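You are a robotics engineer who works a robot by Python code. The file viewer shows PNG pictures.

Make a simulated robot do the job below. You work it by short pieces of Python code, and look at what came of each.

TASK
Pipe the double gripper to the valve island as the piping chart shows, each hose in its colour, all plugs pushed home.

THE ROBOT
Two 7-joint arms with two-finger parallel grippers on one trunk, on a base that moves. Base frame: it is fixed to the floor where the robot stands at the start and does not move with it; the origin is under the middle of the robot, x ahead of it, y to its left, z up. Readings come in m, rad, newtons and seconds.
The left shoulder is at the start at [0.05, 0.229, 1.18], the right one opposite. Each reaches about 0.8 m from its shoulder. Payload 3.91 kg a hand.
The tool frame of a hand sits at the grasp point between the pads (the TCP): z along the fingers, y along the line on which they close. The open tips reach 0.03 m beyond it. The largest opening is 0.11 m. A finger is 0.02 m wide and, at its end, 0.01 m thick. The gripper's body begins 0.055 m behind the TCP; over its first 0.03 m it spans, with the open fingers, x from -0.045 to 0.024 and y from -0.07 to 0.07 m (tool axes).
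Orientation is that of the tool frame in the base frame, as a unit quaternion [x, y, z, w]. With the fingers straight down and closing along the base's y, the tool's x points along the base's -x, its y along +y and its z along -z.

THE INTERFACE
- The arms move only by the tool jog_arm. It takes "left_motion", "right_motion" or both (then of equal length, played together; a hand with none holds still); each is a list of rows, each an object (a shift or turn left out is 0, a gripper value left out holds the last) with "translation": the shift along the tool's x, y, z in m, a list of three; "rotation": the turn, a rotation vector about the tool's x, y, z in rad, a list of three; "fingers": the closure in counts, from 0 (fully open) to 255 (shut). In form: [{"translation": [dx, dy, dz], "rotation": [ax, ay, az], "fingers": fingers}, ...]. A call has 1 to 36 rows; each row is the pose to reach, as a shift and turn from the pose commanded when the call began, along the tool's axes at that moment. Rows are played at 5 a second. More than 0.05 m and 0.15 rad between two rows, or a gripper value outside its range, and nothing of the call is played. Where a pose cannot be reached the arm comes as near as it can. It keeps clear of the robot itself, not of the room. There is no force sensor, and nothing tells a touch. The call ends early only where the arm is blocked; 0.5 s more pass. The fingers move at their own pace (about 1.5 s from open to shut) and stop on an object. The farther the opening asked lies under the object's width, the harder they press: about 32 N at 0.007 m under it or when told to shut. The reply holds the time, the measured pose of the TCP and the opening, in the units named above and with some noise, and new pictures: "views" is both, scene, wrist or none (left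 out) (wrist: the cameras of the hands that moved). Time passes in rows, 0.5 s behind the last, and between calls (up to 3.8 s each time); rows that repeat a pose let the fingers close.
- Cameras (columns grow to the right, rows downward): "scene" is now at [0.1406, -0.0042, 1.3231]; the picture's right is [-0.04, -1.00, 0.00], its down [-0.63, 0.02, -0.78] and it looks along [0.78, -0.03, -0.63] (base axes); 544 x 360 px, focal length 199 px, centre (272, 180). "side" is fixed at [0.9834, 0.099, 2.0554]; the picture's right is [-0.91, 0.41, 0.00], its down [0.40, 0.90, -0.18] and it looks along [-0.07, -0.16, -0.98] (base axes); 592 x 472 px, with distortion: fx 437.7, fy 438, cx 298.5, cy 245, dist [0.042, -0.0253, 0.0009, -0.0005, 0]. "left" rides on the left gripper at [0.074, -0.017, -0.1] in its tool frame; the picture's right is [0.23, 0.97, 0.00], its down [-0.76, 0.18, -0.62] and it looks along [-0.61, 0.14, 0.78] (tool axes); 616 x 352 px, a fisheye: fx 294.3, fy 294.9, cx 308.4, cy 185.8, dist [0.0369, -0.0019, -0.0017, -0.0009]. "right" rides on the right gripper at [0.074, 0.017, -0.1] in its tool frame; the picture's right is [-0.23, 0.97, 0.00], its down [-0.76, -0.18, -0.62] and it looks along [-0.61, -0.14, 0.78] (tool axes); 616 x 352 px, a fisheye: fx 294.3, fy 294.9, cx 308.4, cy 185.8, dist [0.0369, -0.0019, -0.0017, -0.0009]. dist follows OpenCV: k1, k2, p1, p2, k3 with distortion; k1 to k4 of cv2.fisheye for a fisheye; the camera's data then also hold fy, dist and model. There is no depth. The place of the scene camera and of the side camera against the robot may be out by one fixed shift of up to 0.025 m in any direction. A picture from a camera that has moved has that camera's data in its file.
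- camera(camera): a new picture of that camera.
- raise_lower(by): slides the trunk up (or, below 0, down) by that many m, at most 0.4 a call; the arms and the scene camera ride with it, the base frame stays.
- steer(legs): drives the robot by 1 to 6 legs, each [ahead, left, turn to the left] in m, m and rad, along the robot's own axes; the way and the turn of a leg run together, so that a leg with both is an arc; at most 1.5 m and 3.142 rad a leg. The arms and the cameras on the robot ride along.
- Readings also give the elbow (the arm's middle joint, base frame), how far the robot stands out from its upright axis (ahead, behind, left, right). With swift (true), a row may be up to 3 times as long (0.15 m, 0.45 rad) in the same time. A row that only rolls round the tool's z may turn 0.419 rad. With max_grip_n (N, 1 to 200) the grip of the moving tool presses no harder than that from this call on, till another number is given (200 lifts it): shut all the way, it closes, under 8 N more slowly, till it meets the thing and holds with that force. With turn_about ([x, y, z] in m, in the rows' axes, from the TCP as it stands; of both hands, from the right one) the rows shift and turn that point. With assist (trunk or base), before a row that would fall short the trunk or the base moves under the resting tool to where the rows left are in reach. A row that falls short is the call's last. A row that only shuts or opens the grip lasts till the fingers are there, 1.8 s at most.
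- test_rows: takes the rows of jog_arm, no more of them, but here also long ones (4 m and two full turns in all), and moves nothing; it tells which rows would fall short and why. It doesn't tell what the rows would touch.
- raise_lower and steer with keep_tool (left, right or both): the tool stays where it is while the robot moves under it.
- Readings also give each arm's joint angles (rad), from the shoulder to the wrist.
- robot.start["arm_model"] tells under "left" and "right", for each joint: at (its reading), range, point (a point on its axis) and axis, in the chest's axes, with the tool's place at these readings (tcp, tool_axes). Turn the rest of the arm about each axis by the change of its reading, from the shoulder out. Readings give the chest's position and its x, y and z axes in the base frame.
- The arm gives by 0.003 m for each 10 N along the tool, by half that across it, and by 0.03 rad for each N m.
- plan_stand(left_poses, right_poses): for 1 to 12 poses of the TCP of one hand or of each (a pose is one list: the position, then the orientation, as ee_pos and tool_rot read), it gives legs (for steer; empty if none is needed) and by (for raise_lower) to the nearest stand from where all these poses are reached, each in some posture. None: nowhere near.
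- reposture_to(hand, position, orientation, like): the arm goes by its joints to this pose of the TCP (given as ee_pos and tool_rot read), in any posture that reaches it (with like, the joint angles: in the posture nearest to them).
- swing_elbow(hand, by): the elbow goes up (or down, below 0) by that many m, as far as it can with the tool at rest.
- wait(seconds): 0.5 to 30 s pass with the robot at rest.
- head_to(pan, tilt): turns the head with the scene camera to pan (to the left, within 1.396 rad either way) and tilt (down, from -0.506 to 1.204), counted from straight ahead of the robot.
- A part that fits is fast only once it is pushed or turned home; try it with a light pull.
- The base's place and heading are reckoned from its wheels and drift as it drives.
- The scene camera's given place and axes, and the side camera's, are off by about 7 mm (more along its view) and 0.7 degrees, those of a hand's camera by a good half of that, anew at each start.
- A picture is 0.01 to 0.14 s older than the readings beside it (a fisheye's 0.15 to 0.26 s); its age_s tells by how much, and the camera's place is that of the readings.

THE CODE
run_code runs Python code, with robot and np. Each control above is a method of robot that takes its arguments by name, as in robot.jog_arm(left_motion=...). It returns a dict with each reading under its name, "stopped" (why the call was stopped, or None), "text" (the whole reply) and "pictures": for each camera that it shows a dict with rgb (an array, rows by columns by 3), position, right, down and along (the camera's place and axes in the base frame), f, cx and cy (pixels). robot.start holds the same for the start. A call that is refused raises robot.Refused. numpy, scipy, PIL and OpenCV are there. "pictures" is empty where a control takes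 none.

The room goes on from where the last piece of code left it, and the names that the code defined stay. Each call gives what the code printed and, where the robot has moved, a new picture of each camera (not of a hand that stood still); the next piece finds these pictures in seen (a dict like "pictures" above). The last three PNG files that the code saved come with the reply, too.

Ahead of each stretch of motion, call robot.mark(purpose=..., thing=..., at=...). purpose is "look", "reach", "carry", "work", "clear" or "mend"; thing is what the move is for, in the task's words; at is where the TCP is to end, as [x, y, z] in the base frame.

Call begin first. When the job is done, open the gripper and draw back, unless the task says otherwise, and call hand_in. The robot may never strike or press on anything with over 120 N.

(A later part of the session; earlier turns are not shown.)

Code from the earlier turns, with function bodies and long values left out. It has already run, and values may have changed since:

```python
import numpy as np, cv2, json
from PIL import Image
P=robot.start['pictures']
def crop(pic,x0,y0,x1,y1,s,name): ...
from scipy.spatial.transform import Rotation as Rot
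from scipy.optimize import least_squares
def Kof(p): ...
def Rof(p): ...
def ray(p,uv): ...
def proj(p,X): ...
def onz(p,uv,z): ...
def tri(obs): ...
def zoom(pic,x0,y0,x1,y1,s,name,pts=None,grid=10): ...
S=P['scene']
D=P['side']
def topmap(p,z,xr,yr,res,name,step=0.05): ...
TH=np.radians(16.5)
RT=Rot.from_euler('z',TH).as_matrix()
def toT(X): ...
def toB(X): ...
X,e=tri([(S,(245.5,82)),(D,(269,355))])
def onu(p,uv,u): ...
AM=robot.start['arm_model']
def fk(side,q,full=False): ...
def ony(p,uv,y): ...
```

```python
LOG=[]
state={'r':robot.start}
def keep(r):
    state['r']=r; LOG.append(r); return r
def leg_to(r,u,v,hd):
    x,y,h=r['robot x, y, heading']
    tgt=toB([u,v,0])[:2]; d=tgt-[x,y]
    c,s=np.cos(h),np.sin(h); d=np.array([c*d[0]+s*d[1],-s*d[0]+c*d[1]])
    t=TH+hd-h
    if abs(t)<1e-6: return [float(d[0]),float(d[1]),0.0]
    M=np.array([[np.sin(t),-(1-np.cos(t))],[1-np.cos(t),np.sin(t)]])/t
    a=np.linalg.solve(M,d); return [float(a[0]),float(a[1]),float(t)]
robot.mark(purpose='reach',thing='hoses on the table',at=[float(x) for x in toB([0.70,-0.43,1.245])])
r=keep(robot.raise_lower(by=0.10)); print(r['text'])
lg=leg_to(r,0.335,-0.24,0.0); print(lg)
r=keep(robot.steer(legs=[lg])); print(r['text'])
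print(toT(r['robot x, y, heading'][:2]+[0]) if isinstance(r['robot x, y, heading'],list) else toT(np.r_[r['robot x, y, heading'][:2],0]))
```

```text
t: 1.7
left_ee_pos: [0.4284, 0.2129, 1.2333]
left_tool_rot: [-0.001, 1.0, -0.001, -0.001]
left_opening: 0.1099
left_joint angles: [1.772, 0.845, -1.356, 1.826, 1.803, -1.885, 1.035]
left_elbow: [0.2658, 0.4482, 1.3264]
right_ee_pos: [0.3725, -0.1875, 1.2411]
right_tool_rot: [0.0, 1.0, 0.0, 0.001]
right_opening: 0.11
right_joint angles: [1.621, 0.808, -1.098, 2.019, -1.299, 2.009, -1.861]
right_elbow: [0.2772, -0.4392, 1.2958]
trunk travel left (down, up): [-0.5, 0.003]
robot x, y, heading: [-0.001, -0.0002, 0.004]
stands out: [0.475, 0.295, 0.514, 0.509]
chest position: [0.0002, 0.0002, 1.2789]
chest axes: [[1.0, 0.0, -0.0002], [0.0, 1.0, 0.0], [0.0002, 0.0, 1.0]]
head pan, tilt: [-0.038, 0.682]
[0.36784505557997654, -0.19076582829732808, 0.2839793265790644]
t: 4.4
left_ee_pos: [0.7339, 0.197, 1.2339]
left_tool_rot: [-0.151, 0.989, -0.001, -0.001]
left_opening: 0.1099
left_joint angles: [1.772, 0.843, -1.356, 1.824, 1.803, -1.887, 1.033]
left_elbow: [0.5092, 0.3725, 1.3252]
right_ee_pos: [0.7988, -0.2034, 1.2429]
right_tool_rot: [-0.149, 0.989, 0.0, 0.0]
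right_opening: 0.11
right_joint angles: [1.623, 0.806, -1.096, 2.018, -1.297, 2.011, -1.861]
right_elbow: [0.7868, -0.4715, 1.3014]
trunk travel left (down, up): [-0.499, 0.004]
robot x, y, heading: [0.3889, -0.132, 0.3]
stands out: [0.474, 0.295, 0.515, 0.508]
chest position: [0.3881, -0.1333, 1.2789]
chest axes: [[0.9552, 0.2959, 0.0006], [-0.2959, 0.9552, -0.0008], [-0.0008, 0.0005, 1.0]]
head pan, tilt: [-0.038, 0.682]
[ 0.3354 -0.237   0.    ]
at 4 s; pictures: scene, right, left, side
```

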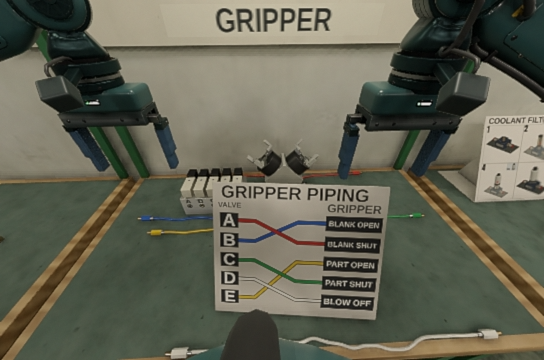

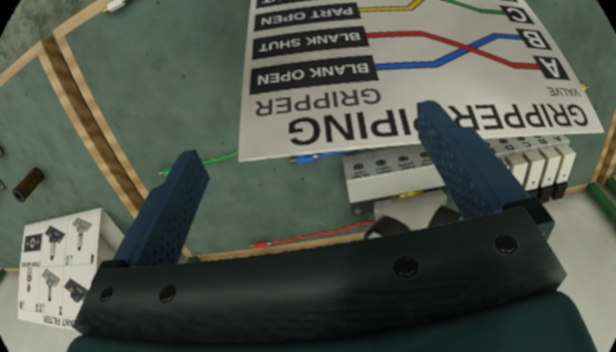

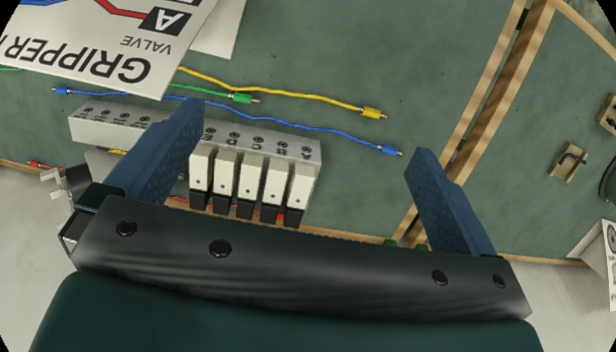

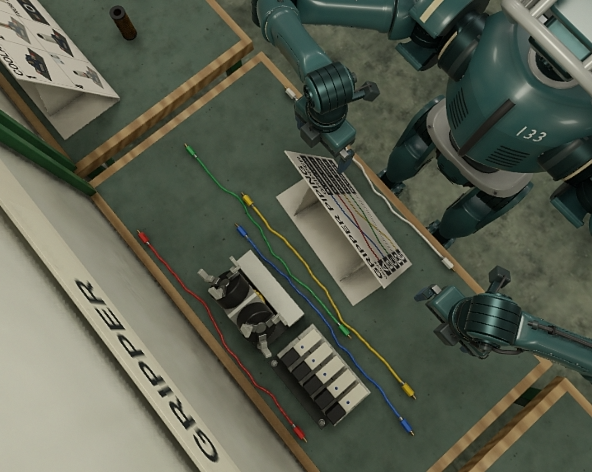

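```python
P1=dict(seen)
def up(pic,x0,y0,x1,y1,s,name,rot=True):
    im=pic['rgb'] if isinstance(pic,dict) else pic
    c=cv2.resize(np.ascontiguousarray(im[y0:y1,x0:x1]),None,fx=s,fy=s,interpolation=cv2.INTER_CUBIC)
    if rot: c=c[::-1,::-1]
    Image.fromarray(np.ascontiguousarray(c)).save(name)
up(P1['left'],40,50,420,230,4,'a.png')
up(P1['right'],280,130,590,230,5,'b.png')
zoom(P1['side'],250,0,592,380,3,'c.png',grid=20)
```

```text
at 4 s; pictures: a.png, b.png, c.png
```

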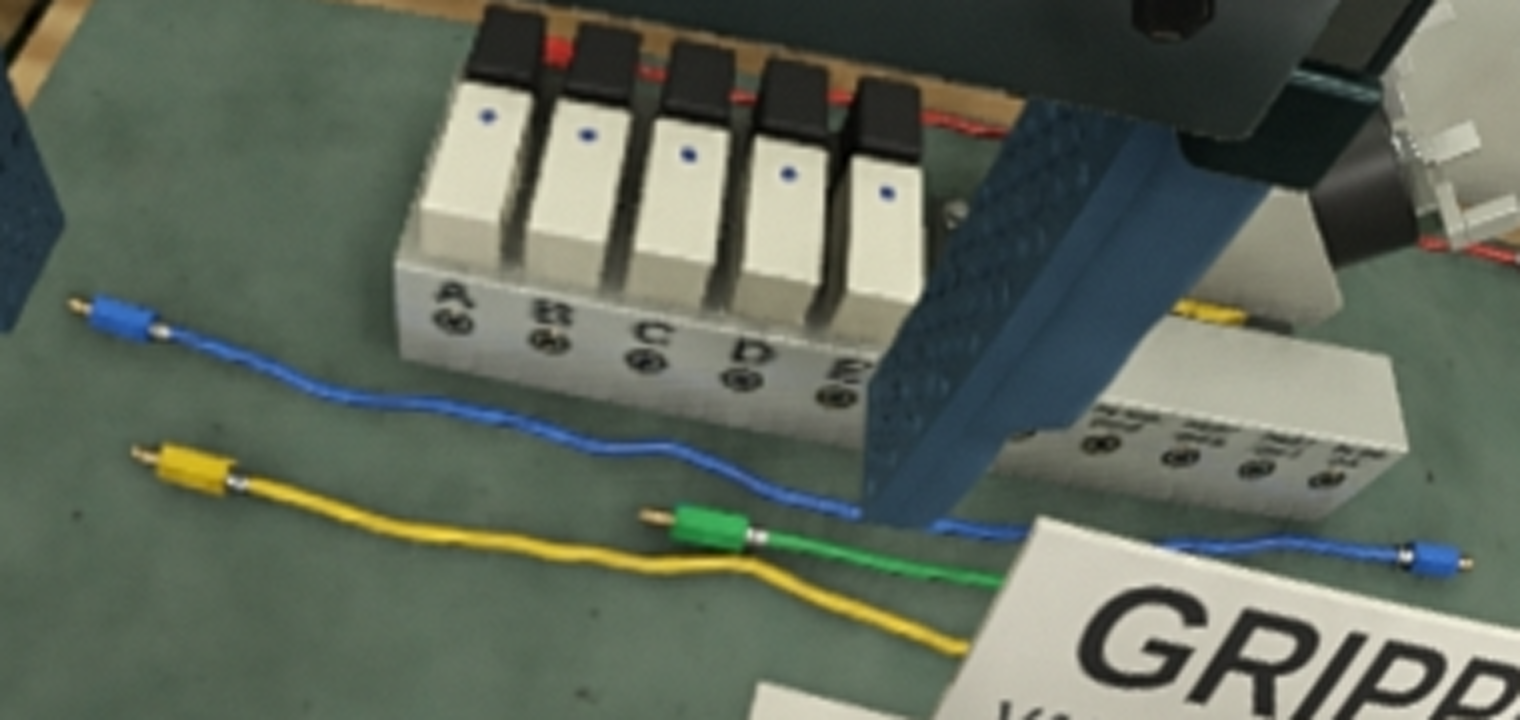

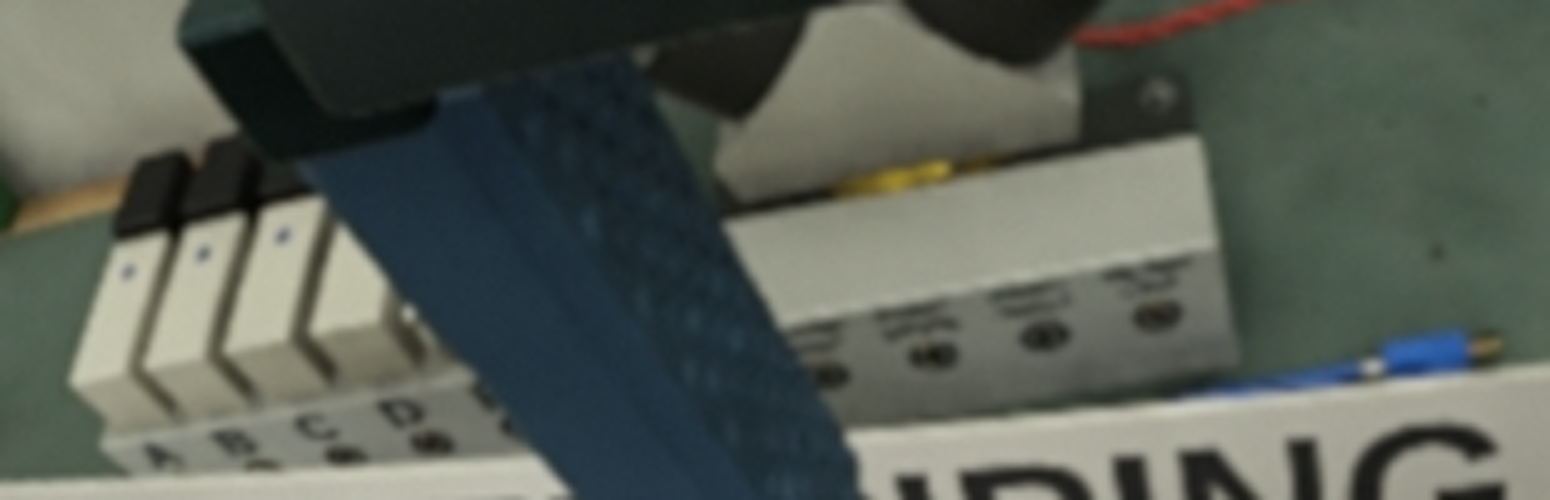

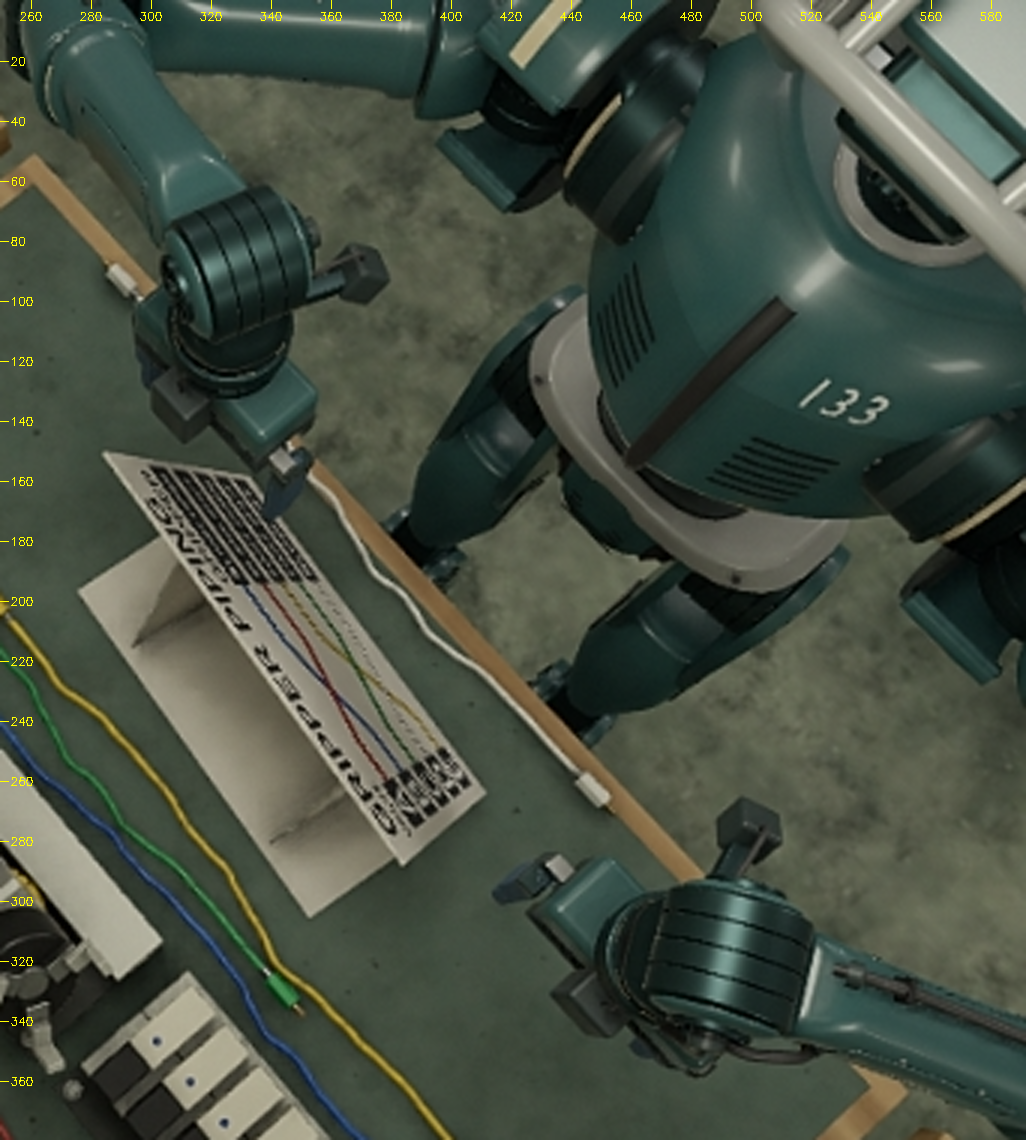

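```python
D1=P1['side']
for n,uv in [('pelvis',(457,170)),('pelvis2',(470,181)),('belly',(450,176)),('ridge bot',(461,155)),('ridge top',(512,101)),('hipL',(470,190)),('hipR',(427,125))]:
    print(n,[np.round(toT(onz(D1,uv,z)),3) for z in (0.75,0.85,0.95,1.05,1.3)])
t0=None
def avg(cam,n=6):
    ims=[];ps=[]
    for i in range(n):
        r=robot.camera(camera=cam); p=r['pictures'][cam]; ims.append(p['rgb'].astype(np.float32)); ps.append(p)
    q=dict(ps[-1]); q['rgb']=np.clip(np.mean(ims,0),0,255).astype(np.uint8)
    for k in ['position','right','down','along']: q[k]=np.mean([p[k] for p in ps],0)
    q['pos_sd']=np.std([p['position'] for p in ps],0); q['al_sd']=np.std([p['along'] for p in ps],0)
    q['reading']=r
    return q
AL=avg('left');AR=avg('right')
print(AL['pos_sd'],AL['al_sd'],AR['pos_sd'],AR['al_sd']);print(AL['reading']['text'])
def faceview(p,u,vr,zr,res):
    vs=np.arange(vr[1],vr[0],-res); zs=np.arange(zr[1],zr[0],-res)
    Z,V=np.meshgrid(zs,vs,indexing='ij')
    uv=proj(p,toB(np.c_[np.full(Z.size,u),V.ravel(),Z.ravel()])).reshape(len(zs),len(vs),2).astype(np.float32)
    return cv2.remap(p['rgb'],uv[...,0],uv[...,1],cv2.INTER_CUBIC)
Image.fromarray(np.vstack([faceview(AL,0.942,(-0.44,0.06),(0.88,1.0),0.0004),faceview(AR,0.942,(-0.44,0.06),(0.88,1.0),0.0004)])).save('a.png')
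```

```text
pelvis [array([ 0.286, -0.225,  0.75 ]), array([ 0.338, -0.222,  0.85 ]), array([ 0.391, -0.219,  0.95 ]), array([ 0.443, -0.216,  1.05 ]), array([ 0.574, -0.208,  1.3  ])]
pelvis2 [array([ 0.28 , -0.174,  0.75 ]), array([ 0.333, -0.174,  0.85 ]), array([ 0.386, -0.175,  0.95 ]), array([ 0.439, -0.176,  1.05 ]), array([ 0.571, -0.178,  1.3  ])]
belly [array([ 0.316, -0.225,  0.75 ]), array([ 0.366, -0.222,  0.85 ]), array([ 0.416, -0.219,  0.95 ]), array([ 0.466, -0.216,  1.05 ]), array([ 0.592, -0.208,  1.3  ])]
ridge bot [array([ 0.242, -0.253,  0.75 ]), array([ 0.298, -0.247,  0.85 ]), array([ 0.354, -0.242,  0.95 ]), array([ 0.41 , -0.237,  1.05 ]), array([ 0.549, -0.224,  1.3  ])]
ridge top [array([-0.007, -0.278,  0.75 ]), array([ 0.068, -0.27 ,  0.85 ]), array([ 0.143, -0.263,  0.95 ]), array([ 0.218, -0.256,  1.05 ]), array([ 0.405, -0.238,  1.3  ])]
hipL [array([ 0.301, -0.153,  0.75 ]), array([ 0.352, -0.155,  0.85 ]), array([ 0.403, -0.158,  0.95 ]), array([ 0.455, -0.16 ,  1.05 ]), array([ 0.583, -0.166,  1.3  ])]
hipR [array([ 0.253, -0.395,  0.75 ]), array([ 0.308, -0.379,  0.85 ]), array([ 0.363, -0.363,  0.95 ]), array([ 0.418, -0.346,  1.05 ]), array([ 0.556, -0.306,  1.3  ])]
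[0. 0. 0.] [0. 0. 0.] [0. 0. 0.] [0. 0. 0.]
taken
at 4 s; pictures: a.png
```

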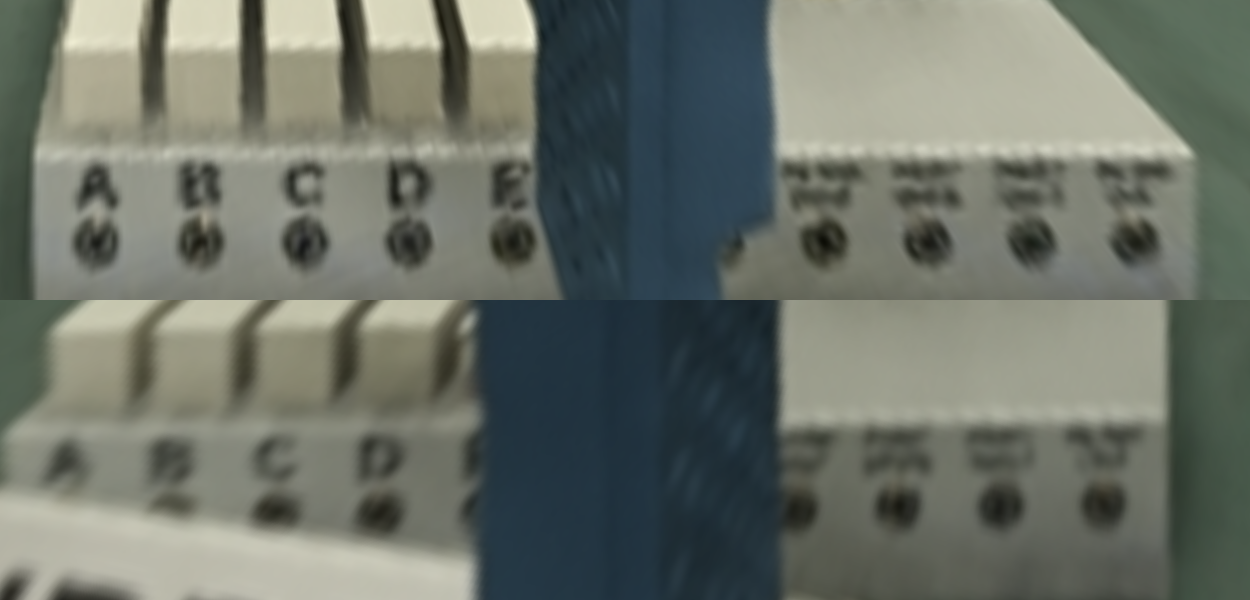

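```python
zoom(AL,40,50,240,190,7,'a.png')
zoom(AL,220,50,420,190,7,'b.png')
zoom(AR,280,110,610,200,5,'c.png')
```

```text
at 4 s; pictures: a.png, b.png, c.png
```

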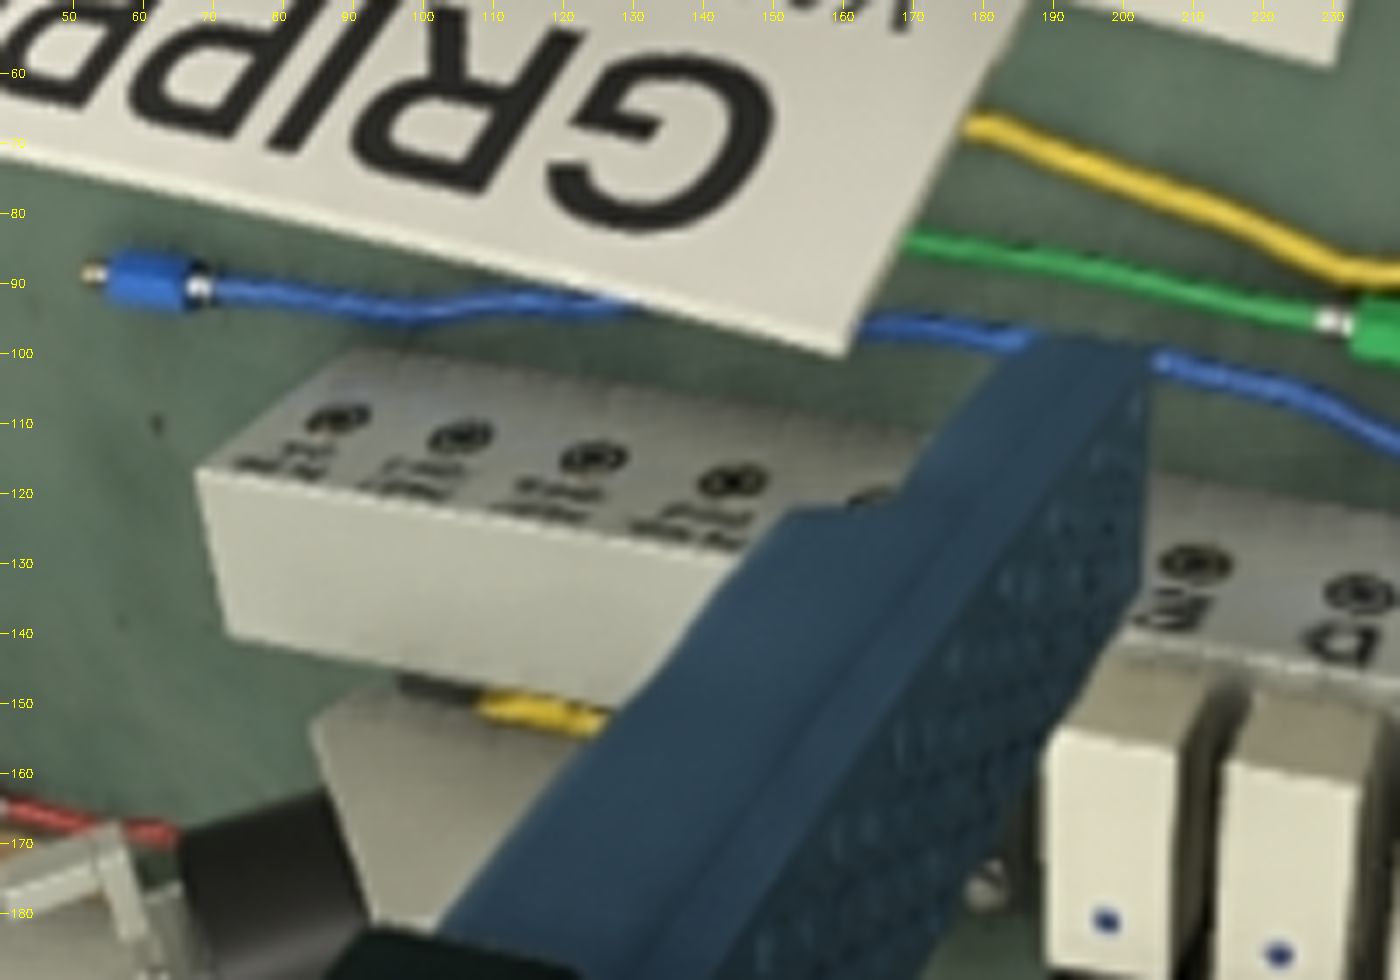

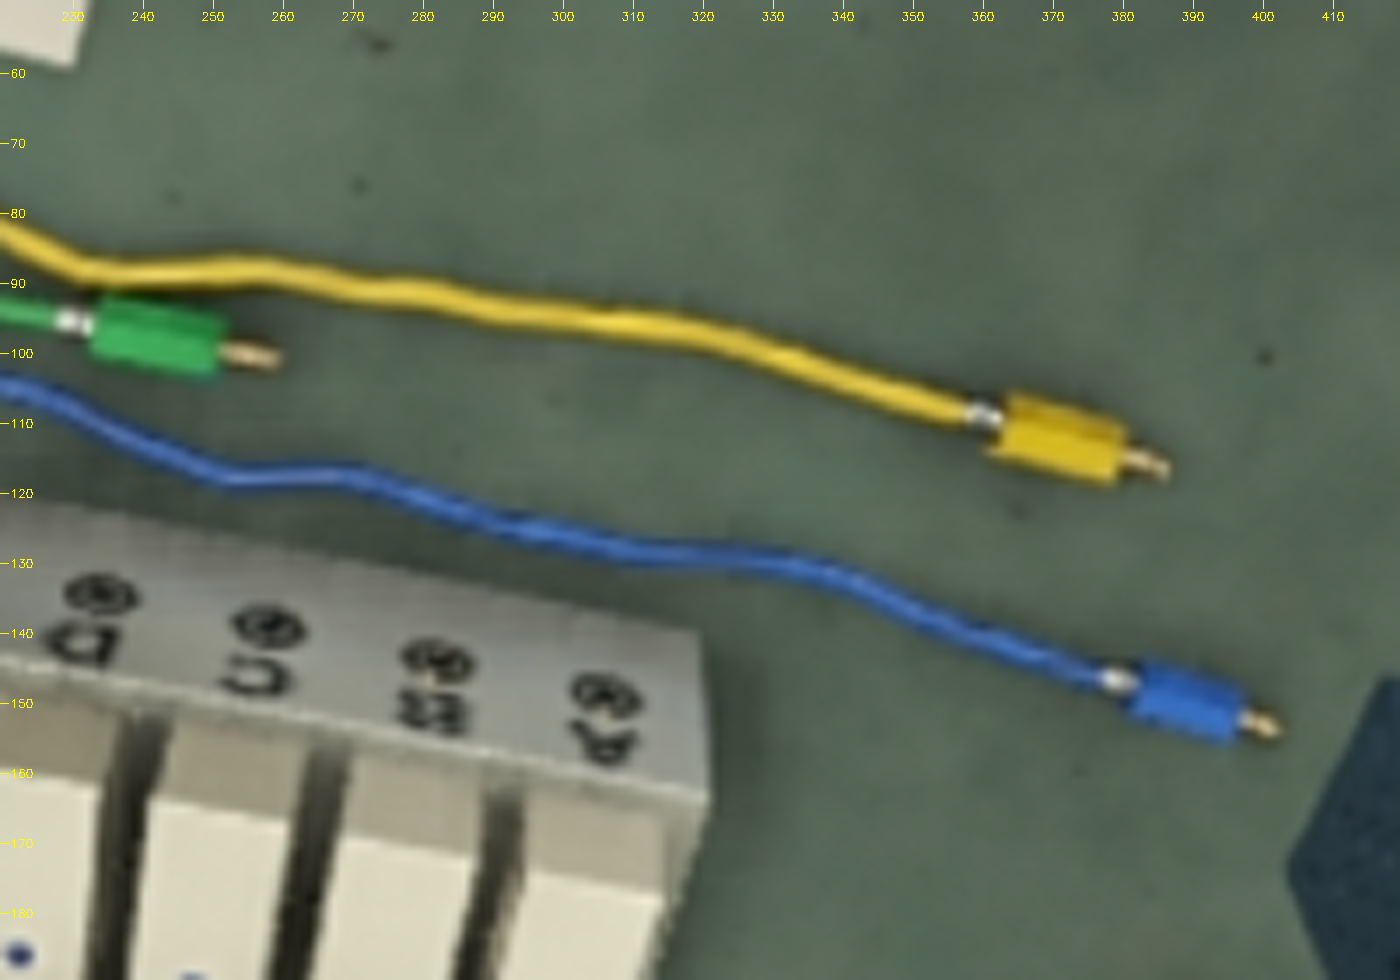

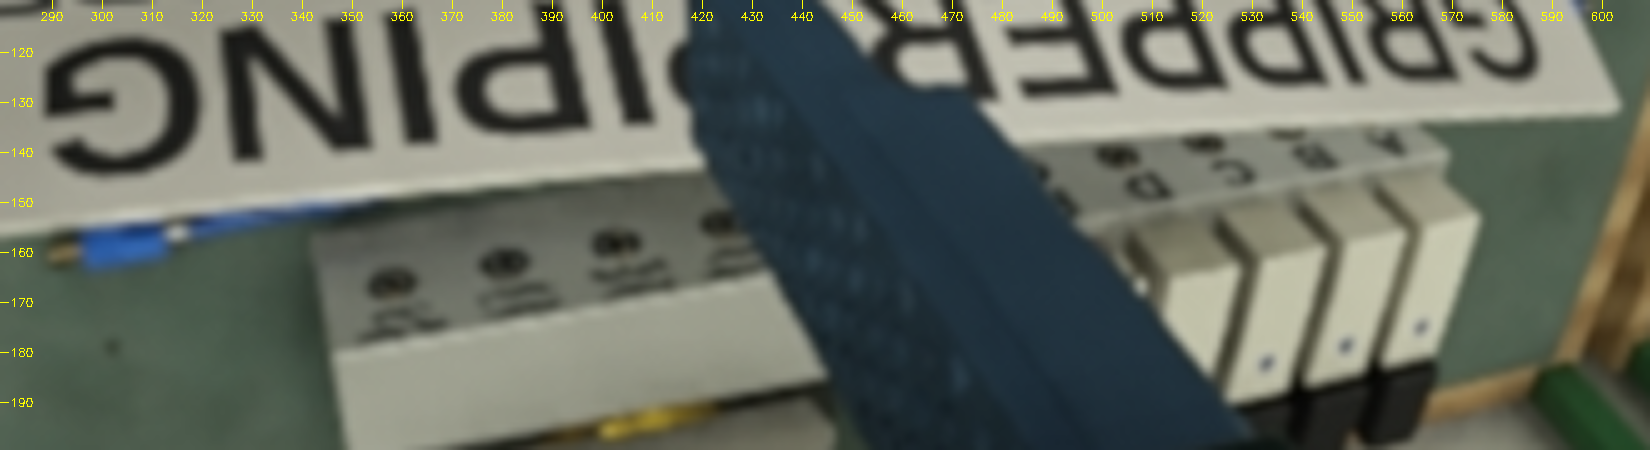

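```python
pairs={'p5':((87.7,109.3),(357.8,166.2),None),'p4':((105.3,112),(380.3,162.3),None),'p3':((124.2,114.9),(403,158.2),None),
'gTR':((67.5,116.6),(346,180),(249.8,249.2)),'gBR':((88.5,99.3),(341.5,157),None),'D':((233.8,134.5),(503.2,141),None),
'vTL':((321,163.5),(569.3,141.5),(370,391.5)),'blueRtip':((51,88.7),(289,160.8),(235.2,223.3)),'spot':((61.8,110.2),(301.8,179),None),
'chartTL':((160.5,100.5),(604,131.5),(384,288)),'dotC':((246.9,190),(533,182.3),(324.2,373.8))}
for n,(a,b,c) in pairs.items():
    X,e=tri([(AL,a),(AR,b)]); s=''
    if c: s=toT(onz(D,c,X[2]))-toT(X)
    print(n,toT(X),e,s)
```

```text
p5 [ 0.9351 -0.3813  0.9216] [array([-0.6,  1.9]), array([-0.1, -2. ])] 
p4 [ 0.9348 -0.3411  0.922 ] [array([-0.6,  1.9]), array([-0.1, -2. ])] 
p3 [ 0.9338 -0.3001  0.9231] [array([-0.6,  1.9]), array([-0.1, -1.9])] 
gTR [ 0.9367 -0.4059  0.9528] [array([-0.6,  1.8]), array([-0.1, -2. ])] [ 0.0041 -0.0049 -0.    ]
gBR [ 0.9353 -0.4069  0.8837] [array([-0.5,  1.7]), array([-0.1, -1.9])] 
D [ 0.9311 -0.1007  0.9265] [array([-0.5,  1.5]), array([-0. , -1.3])] 
vTL [0.9313 0.042  0.9606] [array([-0.6,  1.9]), array([-0. , -1.6])] [0.0103 0.0011 0.    ]
blueRtip [ 0.9209 -0.5038  0.8866] [array([-0.5,  1.7]), array([-0.1, -1.9])] [ 0.0026 -0.0021  0.    ]
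spot [ 0.9727 -0.4916  0.8783] [array([-0.6,  1.9]), array([-0.1, -2.1])] 
chartTL [ 0.7803 -0.1234  1.1496] [array([-0.5,  1.7]), array([-0. , -1.2])] [ 0.0071 -0.0041  0.    ]
dotC [ 0.9833 -0.0616  0.9941] [array([-0.6,  2. ]), array([-0.1, -1.8])] [ 0.0137 -0.0003  0.    ]
at 4 s; pictures: none, as the robot has not moved
```

```python
r=state['r']
print({k:v for k,v in r.items() if k not in('text','pictures')})
def toolcam(side):
    sg=-1 if side=='left' else 1
    pos=np.array([0.074,0.017*sg,-0.1])
    return pos
def pose(r,side): return np.array(r[side+'_ee_pos']),Rot.from_quat(r[side+'_tool_rot']).as_matrix()
for side,pp in [('left',[(robot.start,P['left']),(r,P1['left'])]),('right',[(robot.start,P['right']),(r,P1['right'])])]:
    for rr,p in pp:
        t,R=pose(rr,side)
        print(side,(p['position']-t)@R, (R.T@Rof(p)).T.ravel())
def nominal(side):
    sg=-1 if side=='left' else 1
    p=dict(P[side]); t,R=pose(robot.start,side)
    pos=np.array([0.074,0.017*sg,-0.1])
    Rc=R.T@Rof(p)
    p['position']=pos; p['right'],p['down'],p['along']=Rc.T
    return p
for side,im in [('left',AL),('right',AR)]:
    c=nominal(side)
    pts=[[x,s*y,z] for x in(-.01,.01) for s in(-1,1) for y in(.055,.065) for z in (0.03,)]+[[x,s*.055,z] for x in(-.01,.01) for s in(-1,1) for z in (0,-0.02)]
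    zoom(P[side],50,70,580,330,3,side+'.png',pts=proj(c,pts),grid=20)
```

```text
{'stopped': None, 't': 4.4, 'left_ee_pos': [0.7339, 0.197, 1.2339], 'left_tool_rot': [-0.151, 0.989, -0.001, -0.001], 'left_opening': 0.1099, 'left_joint angles': [1.772, 0.843, -1.356, 1.824, 1.803, -1.887, 1.033], 'left_elbow': [0.5092, 0.3725, 1.3252], 'right_ee_pos': [0.7988, -0.2034, 1.2429], 'right_tool_rot': [-0.149, 0.989, 0.0, 0.0], 'right_opening': 0.11, 'right_joint angles': [1.623, 0.806, -1.096, 2.018, -1.297, 2.011, -1.861], 'right_elbow': [0.7868, -0.4715, 1.3014], 'trunk travel left (down, up)': [-0.499, 0.004], 'robot x, y, heading': [0.3889, -0.132, 0.3], 'stands out': [0.474, 0.295, 0.515, 0.508], 'chest position': [0.3881, -0.1333, 1.2789], 'chest axes': [[0.9552, 0.2959, 0.0006], [-0.2959, 0.9552, -0.0008], [-0.0008, 0.0005, 1.0]], 'head pan, tilt': [-0.038, 0.682]}
left [ 0.0739 -0.0172 -0.0999] [ 0.2259  0.9741 -0.0003 -0.7615  0.1764 -0.6237 -0.6075  0.1411  0.7817]
left [ 0.074  -0.0171 -0.1003] [ 0.2254  0.9743 -0.0012 -0.7611  0.1753 -0.6245 -0.6083  0.1417  0.781 ]
right [ 0.0758  0.0174 -0.1016] [-0.2262  0.9741  0.     -0.7629 -0.1771 -0.6218 -0.6057 -0.1407  0.7832]
right [ 0.0735  0.0186 -0.1015] [-0.2252  0.9743 -0.0008 -0.7617 -0.1766 -0.6234 -0.6075 -0.1398  0.7819]
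at 4 s; pictures: left.png, right.png
```

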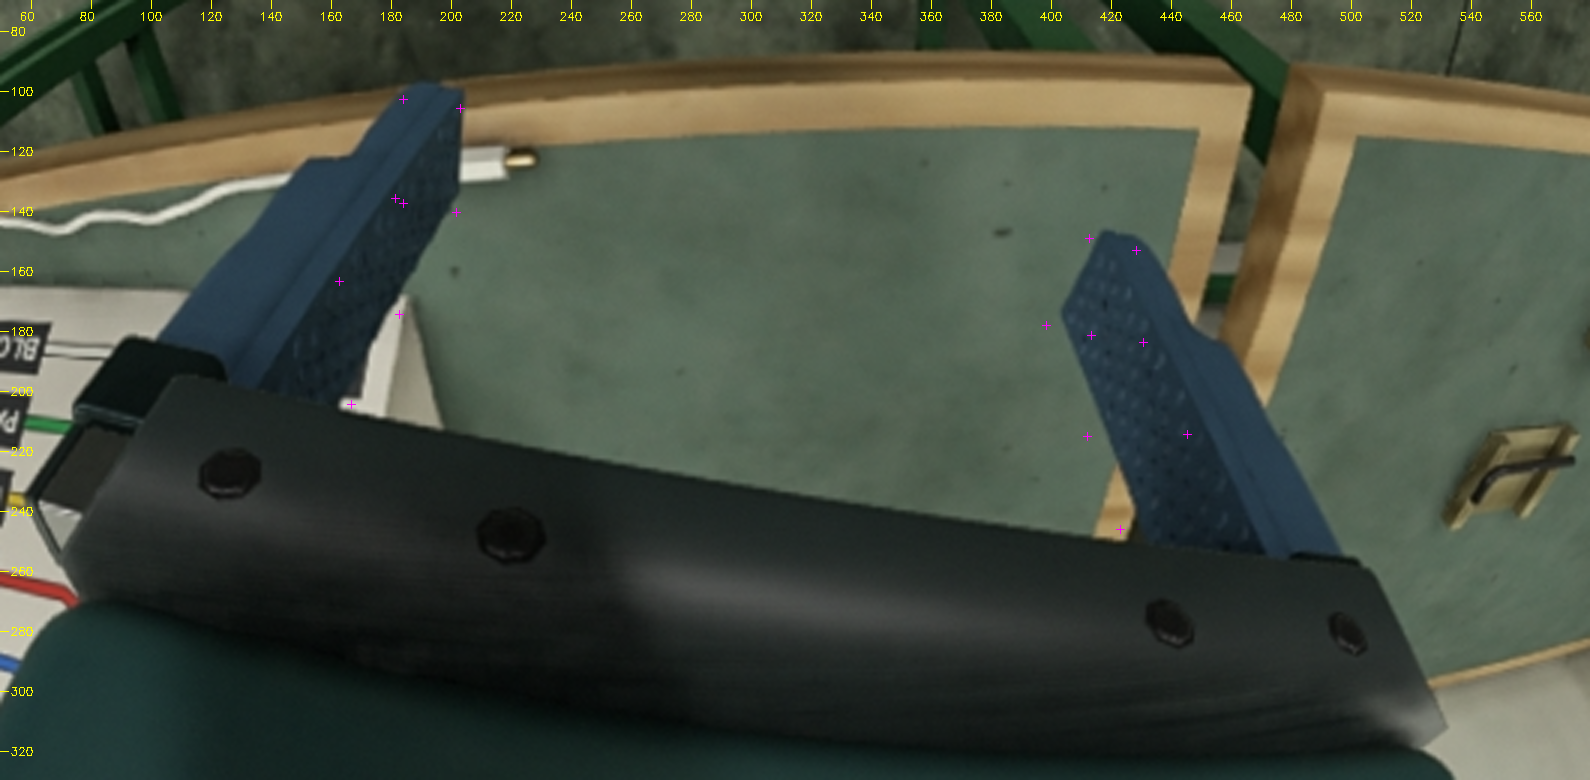

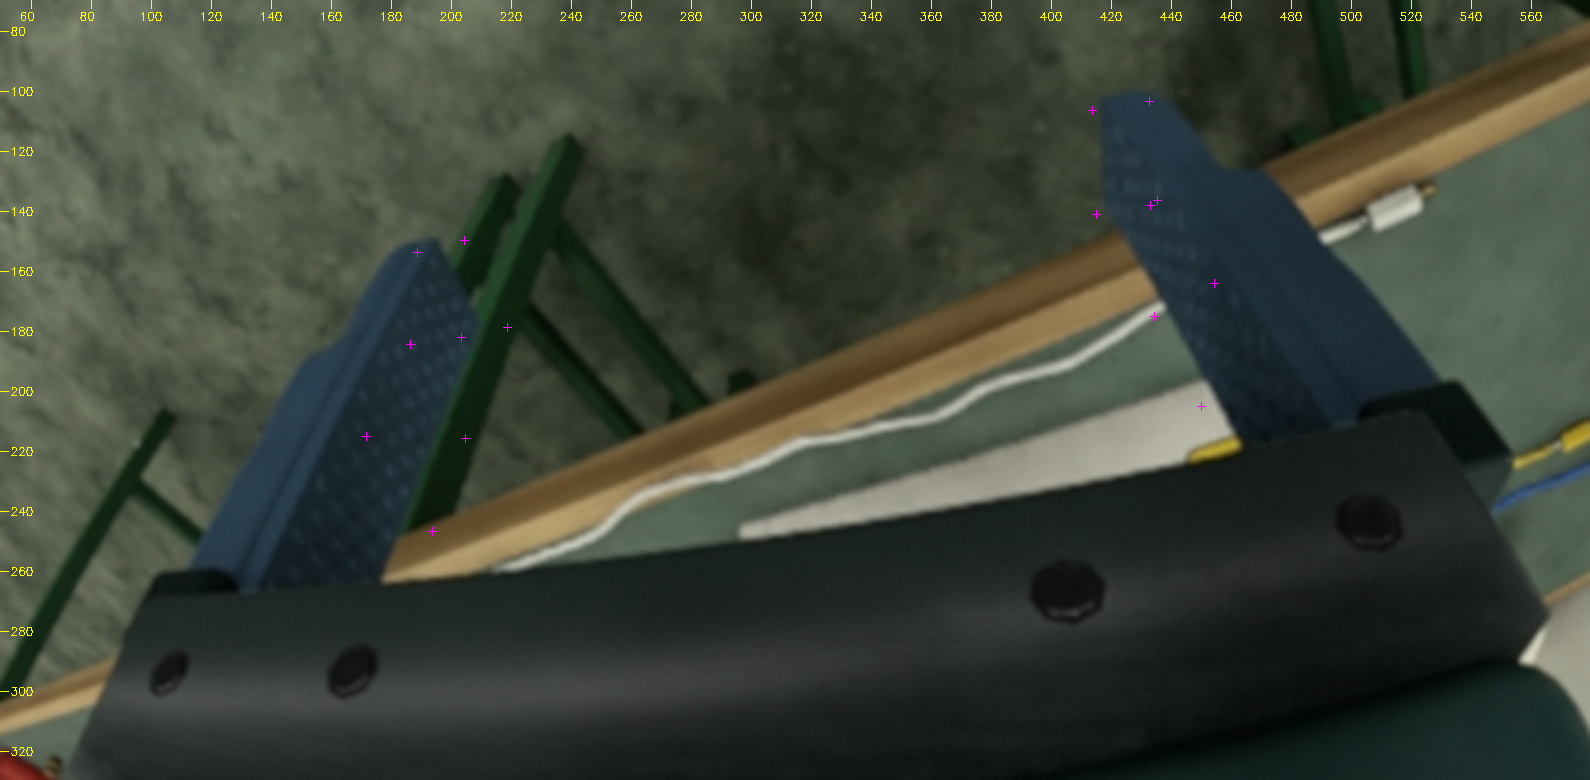

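```python
def mosaic(pic,centres,h,s,name,cols=4,gain=1.0,pts=None):
    tiles=[]
    for c in centres:
        p=pic if not isinstance(pic,list) else pic[len(tiles)]
        im=p['rgb']; x0=int(round(c[0]))-h;y0=int(round(c[1]))-h
        t=cv2.getRectSubPix(im,(2*h+1,2*h+1),(float(x0+h),float(y0+h))).astype(np.float32)
        t=cv2.resize(t,None,fx=s,fy=s,interpolation=cv2.INTER_CUBIC)
        lo,hi=np.percentile(t,0.5),np.percentile(t,99.5); t=np.clip((t-lo)/(hi-lo+1e-6),0,1)**(1/gain)*255
        t=np.ascontiguousarray(t.astype(np.uint8))
        for k in range(0,2*h+1):
            if (x0+k)%5==0:
                X=int((k+.5)*s); cv2.line(t,(X,0),(X,7),(255,255,0),1); cv2.putText(t,str(x0+k),(X-11,18),0,0.35,(255,255,0),1)
            if (y0+k)%5==0:
                X=int((k+.5)*s); cv2.line(t,(0,X),(7,X),(255,255,0),1); cv2.putText(t,str(y0+k),(9,X+4),0,0.35,(255,255,0),1)
        cv2.drawMarker(t,(int((c[0]-x0+.5)*s),int((c[1]-y0+.5)*s)),(255,0,255),cv2.MARKER_CROSS,9,1)
        tiles.append(cv2.copyMakeBorder(t,1,1,1,1,cv2.BORDER_CONSTANT))
    while len(tiles)%cols: tiles.append(tiles[0]*0)
    Image.fromarray(np.vstack([np.hstack(tiles[i:i+cols]) for i in range(0,len(tiles),cols)])).save(name)
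fl=[(204,99.5),(202.5,134),(416.5,146),(403,173.5),(126,227),(219.5,247.7),(439.3,276.7),(498.5,280.3)]
fr=[(195,149),(208.7,177),(416,102),(417.5,136.5),(105.5,293.7),(166.7,293),(405,266.3),(505.7,243.3)]
mosaic(P['left'],fl,15,11,'a.png',gain=1.3)
mosaic(AR,fr,15,11,'b.png',gain=1.5)
mosaic(P['right'],fr,15,11,'c.png',gain=1.5)
```

```text
at 4 s; pictures: a.png, b.png, c.png
```

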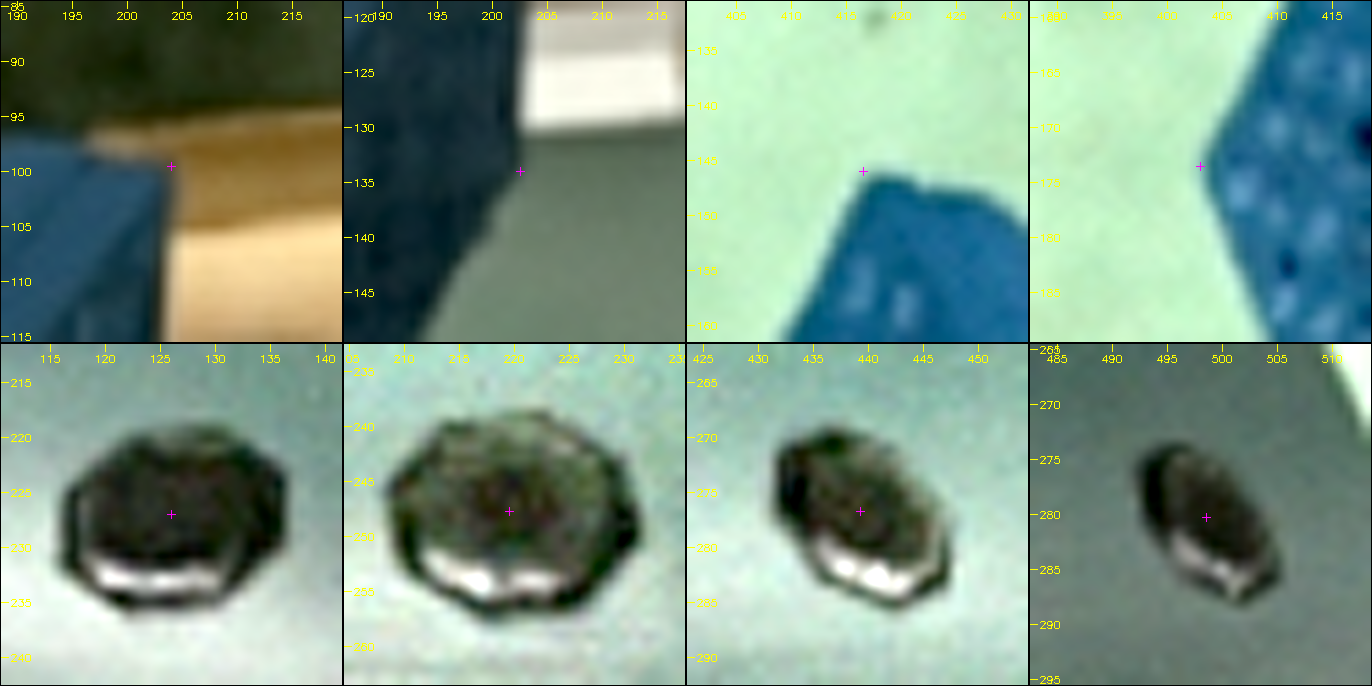

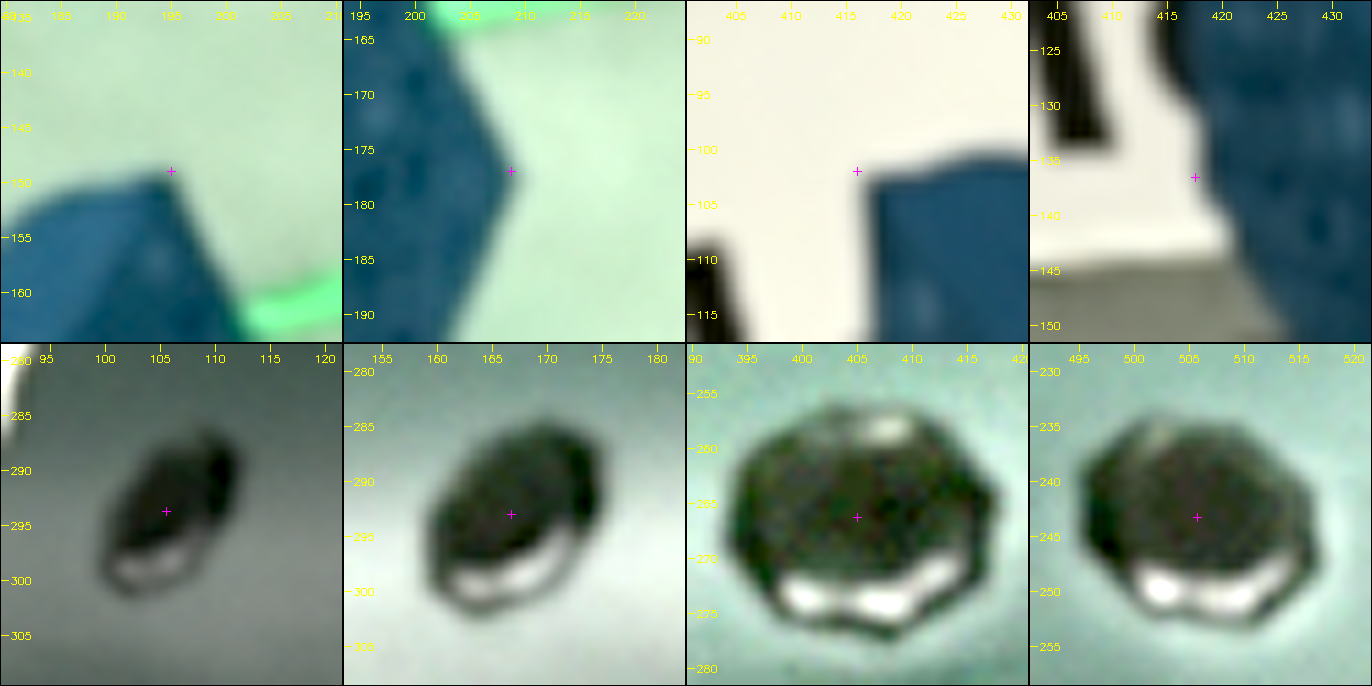

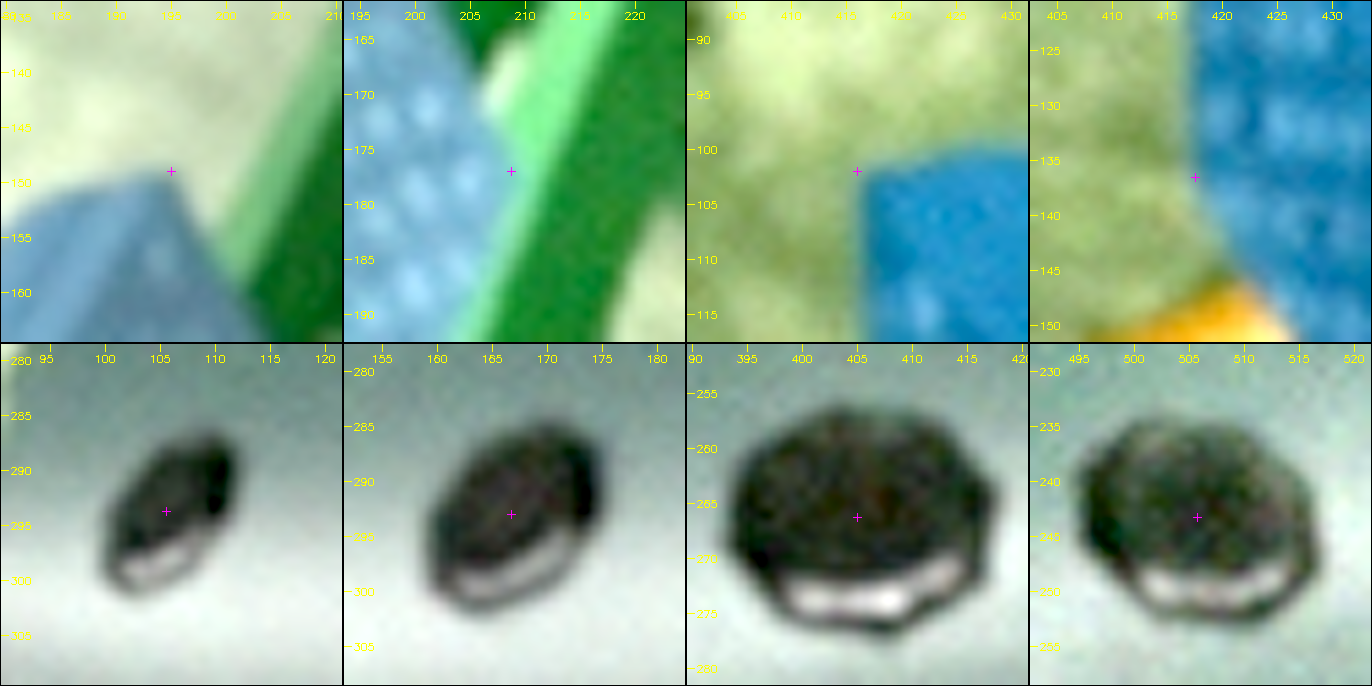

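```python
fl=[(204.1,99.7),(202.5,134),(416.6,145.9),(403,174),(126.2,227.4),(220,247.9),(439.4,277.2),(498.8,280.8)]
fr=[(195,148.8),(209.1,177.4),(416.3,102.3),(417.6,137.2),(105.8,294),(167,293.5),(405.3,266.5),(506,243.7)]
def mount0(side):
    sg=-1 if side=='left' else 1
    ph=np.arctan2(0.2262,0.9741); el=np.arcsin(0.6233)
    right=np.array([-sg*np.sin(ph),np.cos(ph),0]); al=np.array([-np.sin(el)*np.cos(ph),-sg*np.sin(el)*np.sin(ph),np.cos(el)])
    return np.array([0.074,0.0172*sg,-0.1]),np.c_[right,np.cross(al,right),al]
FISH={k:P['left'][k] for k in('f','fy','cx','cy','dist','model')}
def mkcam(t,R,rgb=None):
    p=dict(FISH); p['position']=t; p['right'],p['down'],p['along']=R.T; p['rgb']=rgb; return p
def fproj(t,R,X):
    c=(np.array(X).reshape(-1,3)-t)@R; k=FISH['dist']
    r=np.hypot(c[:,0],c[:,1]); th=np.arctan2(r,c[:,2])
    s=th*(1+k[0]*th**2+k[1]*th**4+k[2]*th**6+k[3]*th**8)/np.maximum(r,1e-12)
    return np.c_[FISH['f']*c[:,0]*s+FISH['cx'],FISH['fy']*c[:,1]*s+FISH['cy']]
MOUNT={'left':np.zeros(6),'right':np.zeros(6)}
def mount(side,d=None):
    d=MOUNT[side] if d is None else d
    t,R=mount0(side); return t+d[:3],Rot.from_rotvec(d[3:]).as_matrix()@R
def handT(side,pic,r=None):
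    "hand pose in the table frame from a picture (and readings)"
    t0,R0=mount0(side); R=Rof(pic)@R0.T; t=pic['position']-R@t0
    if r is not None:
        t=(t+np.array(r[side+'_ee_pos']))/2
    return toT(t),RT.T@R
def handgeo(g):
    w,xs,zs,a,b=g
    return np.array([[w,-.055,.03],[-w,-.055,.03],[w,.055,.03],[-w,.055,.03],[xs,-b,zs],[xs,-a,zs],[xs,a,zs],[xs,b,zs]])
def res(x):
    out=[]
    for i,(s,f) in enumerate([('left',fl),('right',fr)]):
        d=x[6*i:6*i+6]; t,R=mount(s,d)
        out+= [((fproj(t,R,handgeo(x[12:17]))-f)/0.4).ravel(), d[:3]/0.003,d[3:]/0.005]
    out.append([(x[12]-0.01)/0.0005])
    return np.concatenate(out)
so=least_squares(res,np.r_[np.zeros(12),0.01,0.02,-0.06,0.025,0.045])
print(so.x, np.round(so.fun,1)); C=np.linalg.inv(so.jac.T@so.jac); print(np.sqrt(np.diag(C)))
MOUNT['left']=so.x[:6];MOUNT['right']=so.x[6:12];GEO=so.x[12:17]
def cam(side,pic,r=None):
    t,R=handT(side,pic,r); tm,Rm=mount(side); return mkcam(t+R@tm,R@Rm,pic['rgb'])
cL=cam('left',AL,state['r']);cR=cam('right',AR,state['r'])
for n,(a,b,c) in pairs.items():
    X,e=tri([(cL,a),(cR,b)]); s=''
    if c: s=toT(onz(D,c,X[2]))-X
    print(n,X,e,s)
```

```text
[-0.004  -0.0006  0.0014  0.0027 -0.0013 -0.0061 -0.0057 -0.0003  0.007  -0.0047  0.0004 -0.0027  0.0095  0.0232 -0.0631  0.0245  0.0447] [ 0.3  0.6 -0.  -0.9  0.9  0.4 -0.4  0.3 -0.3  0.4 -0.1  0.4  0.  -0.3 -0.3 -0.9 -1.3 -0.2  0.5  0.5 -0.3 -1.2 -0.1 -0.7  1.2  0.4  0.  -0.  -0.2 -0.  -0.5
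  0.3  0.2 -0.1  0.2  0.2 -0.4 -0.2 -1.9 -0.1  2.3 -0.9  0.1 -0.5 -1.1]
[0.0005 0.0003 0.0003 0.0016 0.0035 0.0018 0.0004 0.0003 0.0003 0.0015 0.0035 0.0018 0.0001 0.0006 0.0004 0.0003 0.0005]
p5 [ 0.9386 -0.3802  0.9209] [array([-0.1,  0.4]), array([-0. , -0.4])] 
p4 [ 0.9385 -0.3403  0.9209] [array([-0.1,  0.5]), array([-0. , -0.5])] 
p3 [ 0.9375 -0.2997  0.9216] [array([-0.1,  0.5]), array([-0. , -0.5])] 
gTR [ 0.9403 -0.4045  0.9519] [array([-0.1,  0.2]), array([-0. , -0.2])] [ 0.0005 -0.0065  0.    ]
gBR [ 0.9386 -0.4053  0.8839] [array([-0.1,  0.3]), array([-0. , -0.3])] 
D [ 0.9352 -0.101   0.9234] [array([-0.1,  0.4]), array([-0. , -0.4])] 
vTL [0.9356 0.0425 0.9563] [array([-0.4,  1.1]), array([-0., -1.])] [ 0.0058  0.0015 -0.    ]
blueRtip [ 0.924  -0.5006  0.888 ] [array([-0. ,  0.1]), array([-0. , -0.1])] [-0.0004 -0.005   0.    ]
spot [ 0.9756 -0.4886  0.879 ] [array([-0.1,  0.4]), array([-0. , -0.4])] 
chartTL [ 0.7852 -0.125   1.145 ] [array([ 0.1, -0.2]), array([0. , 0.1])] [ 0.0014 -0.0022  0.    ]
dotC [ 0.9879 -0.0612  0.99  ] [array([-0.3,  0.9]), array([-0.1, -0.8])] [ 0.0092 -0.0002 -0.    ]
at 4 s; pictures: none, as the robot has not moved
```

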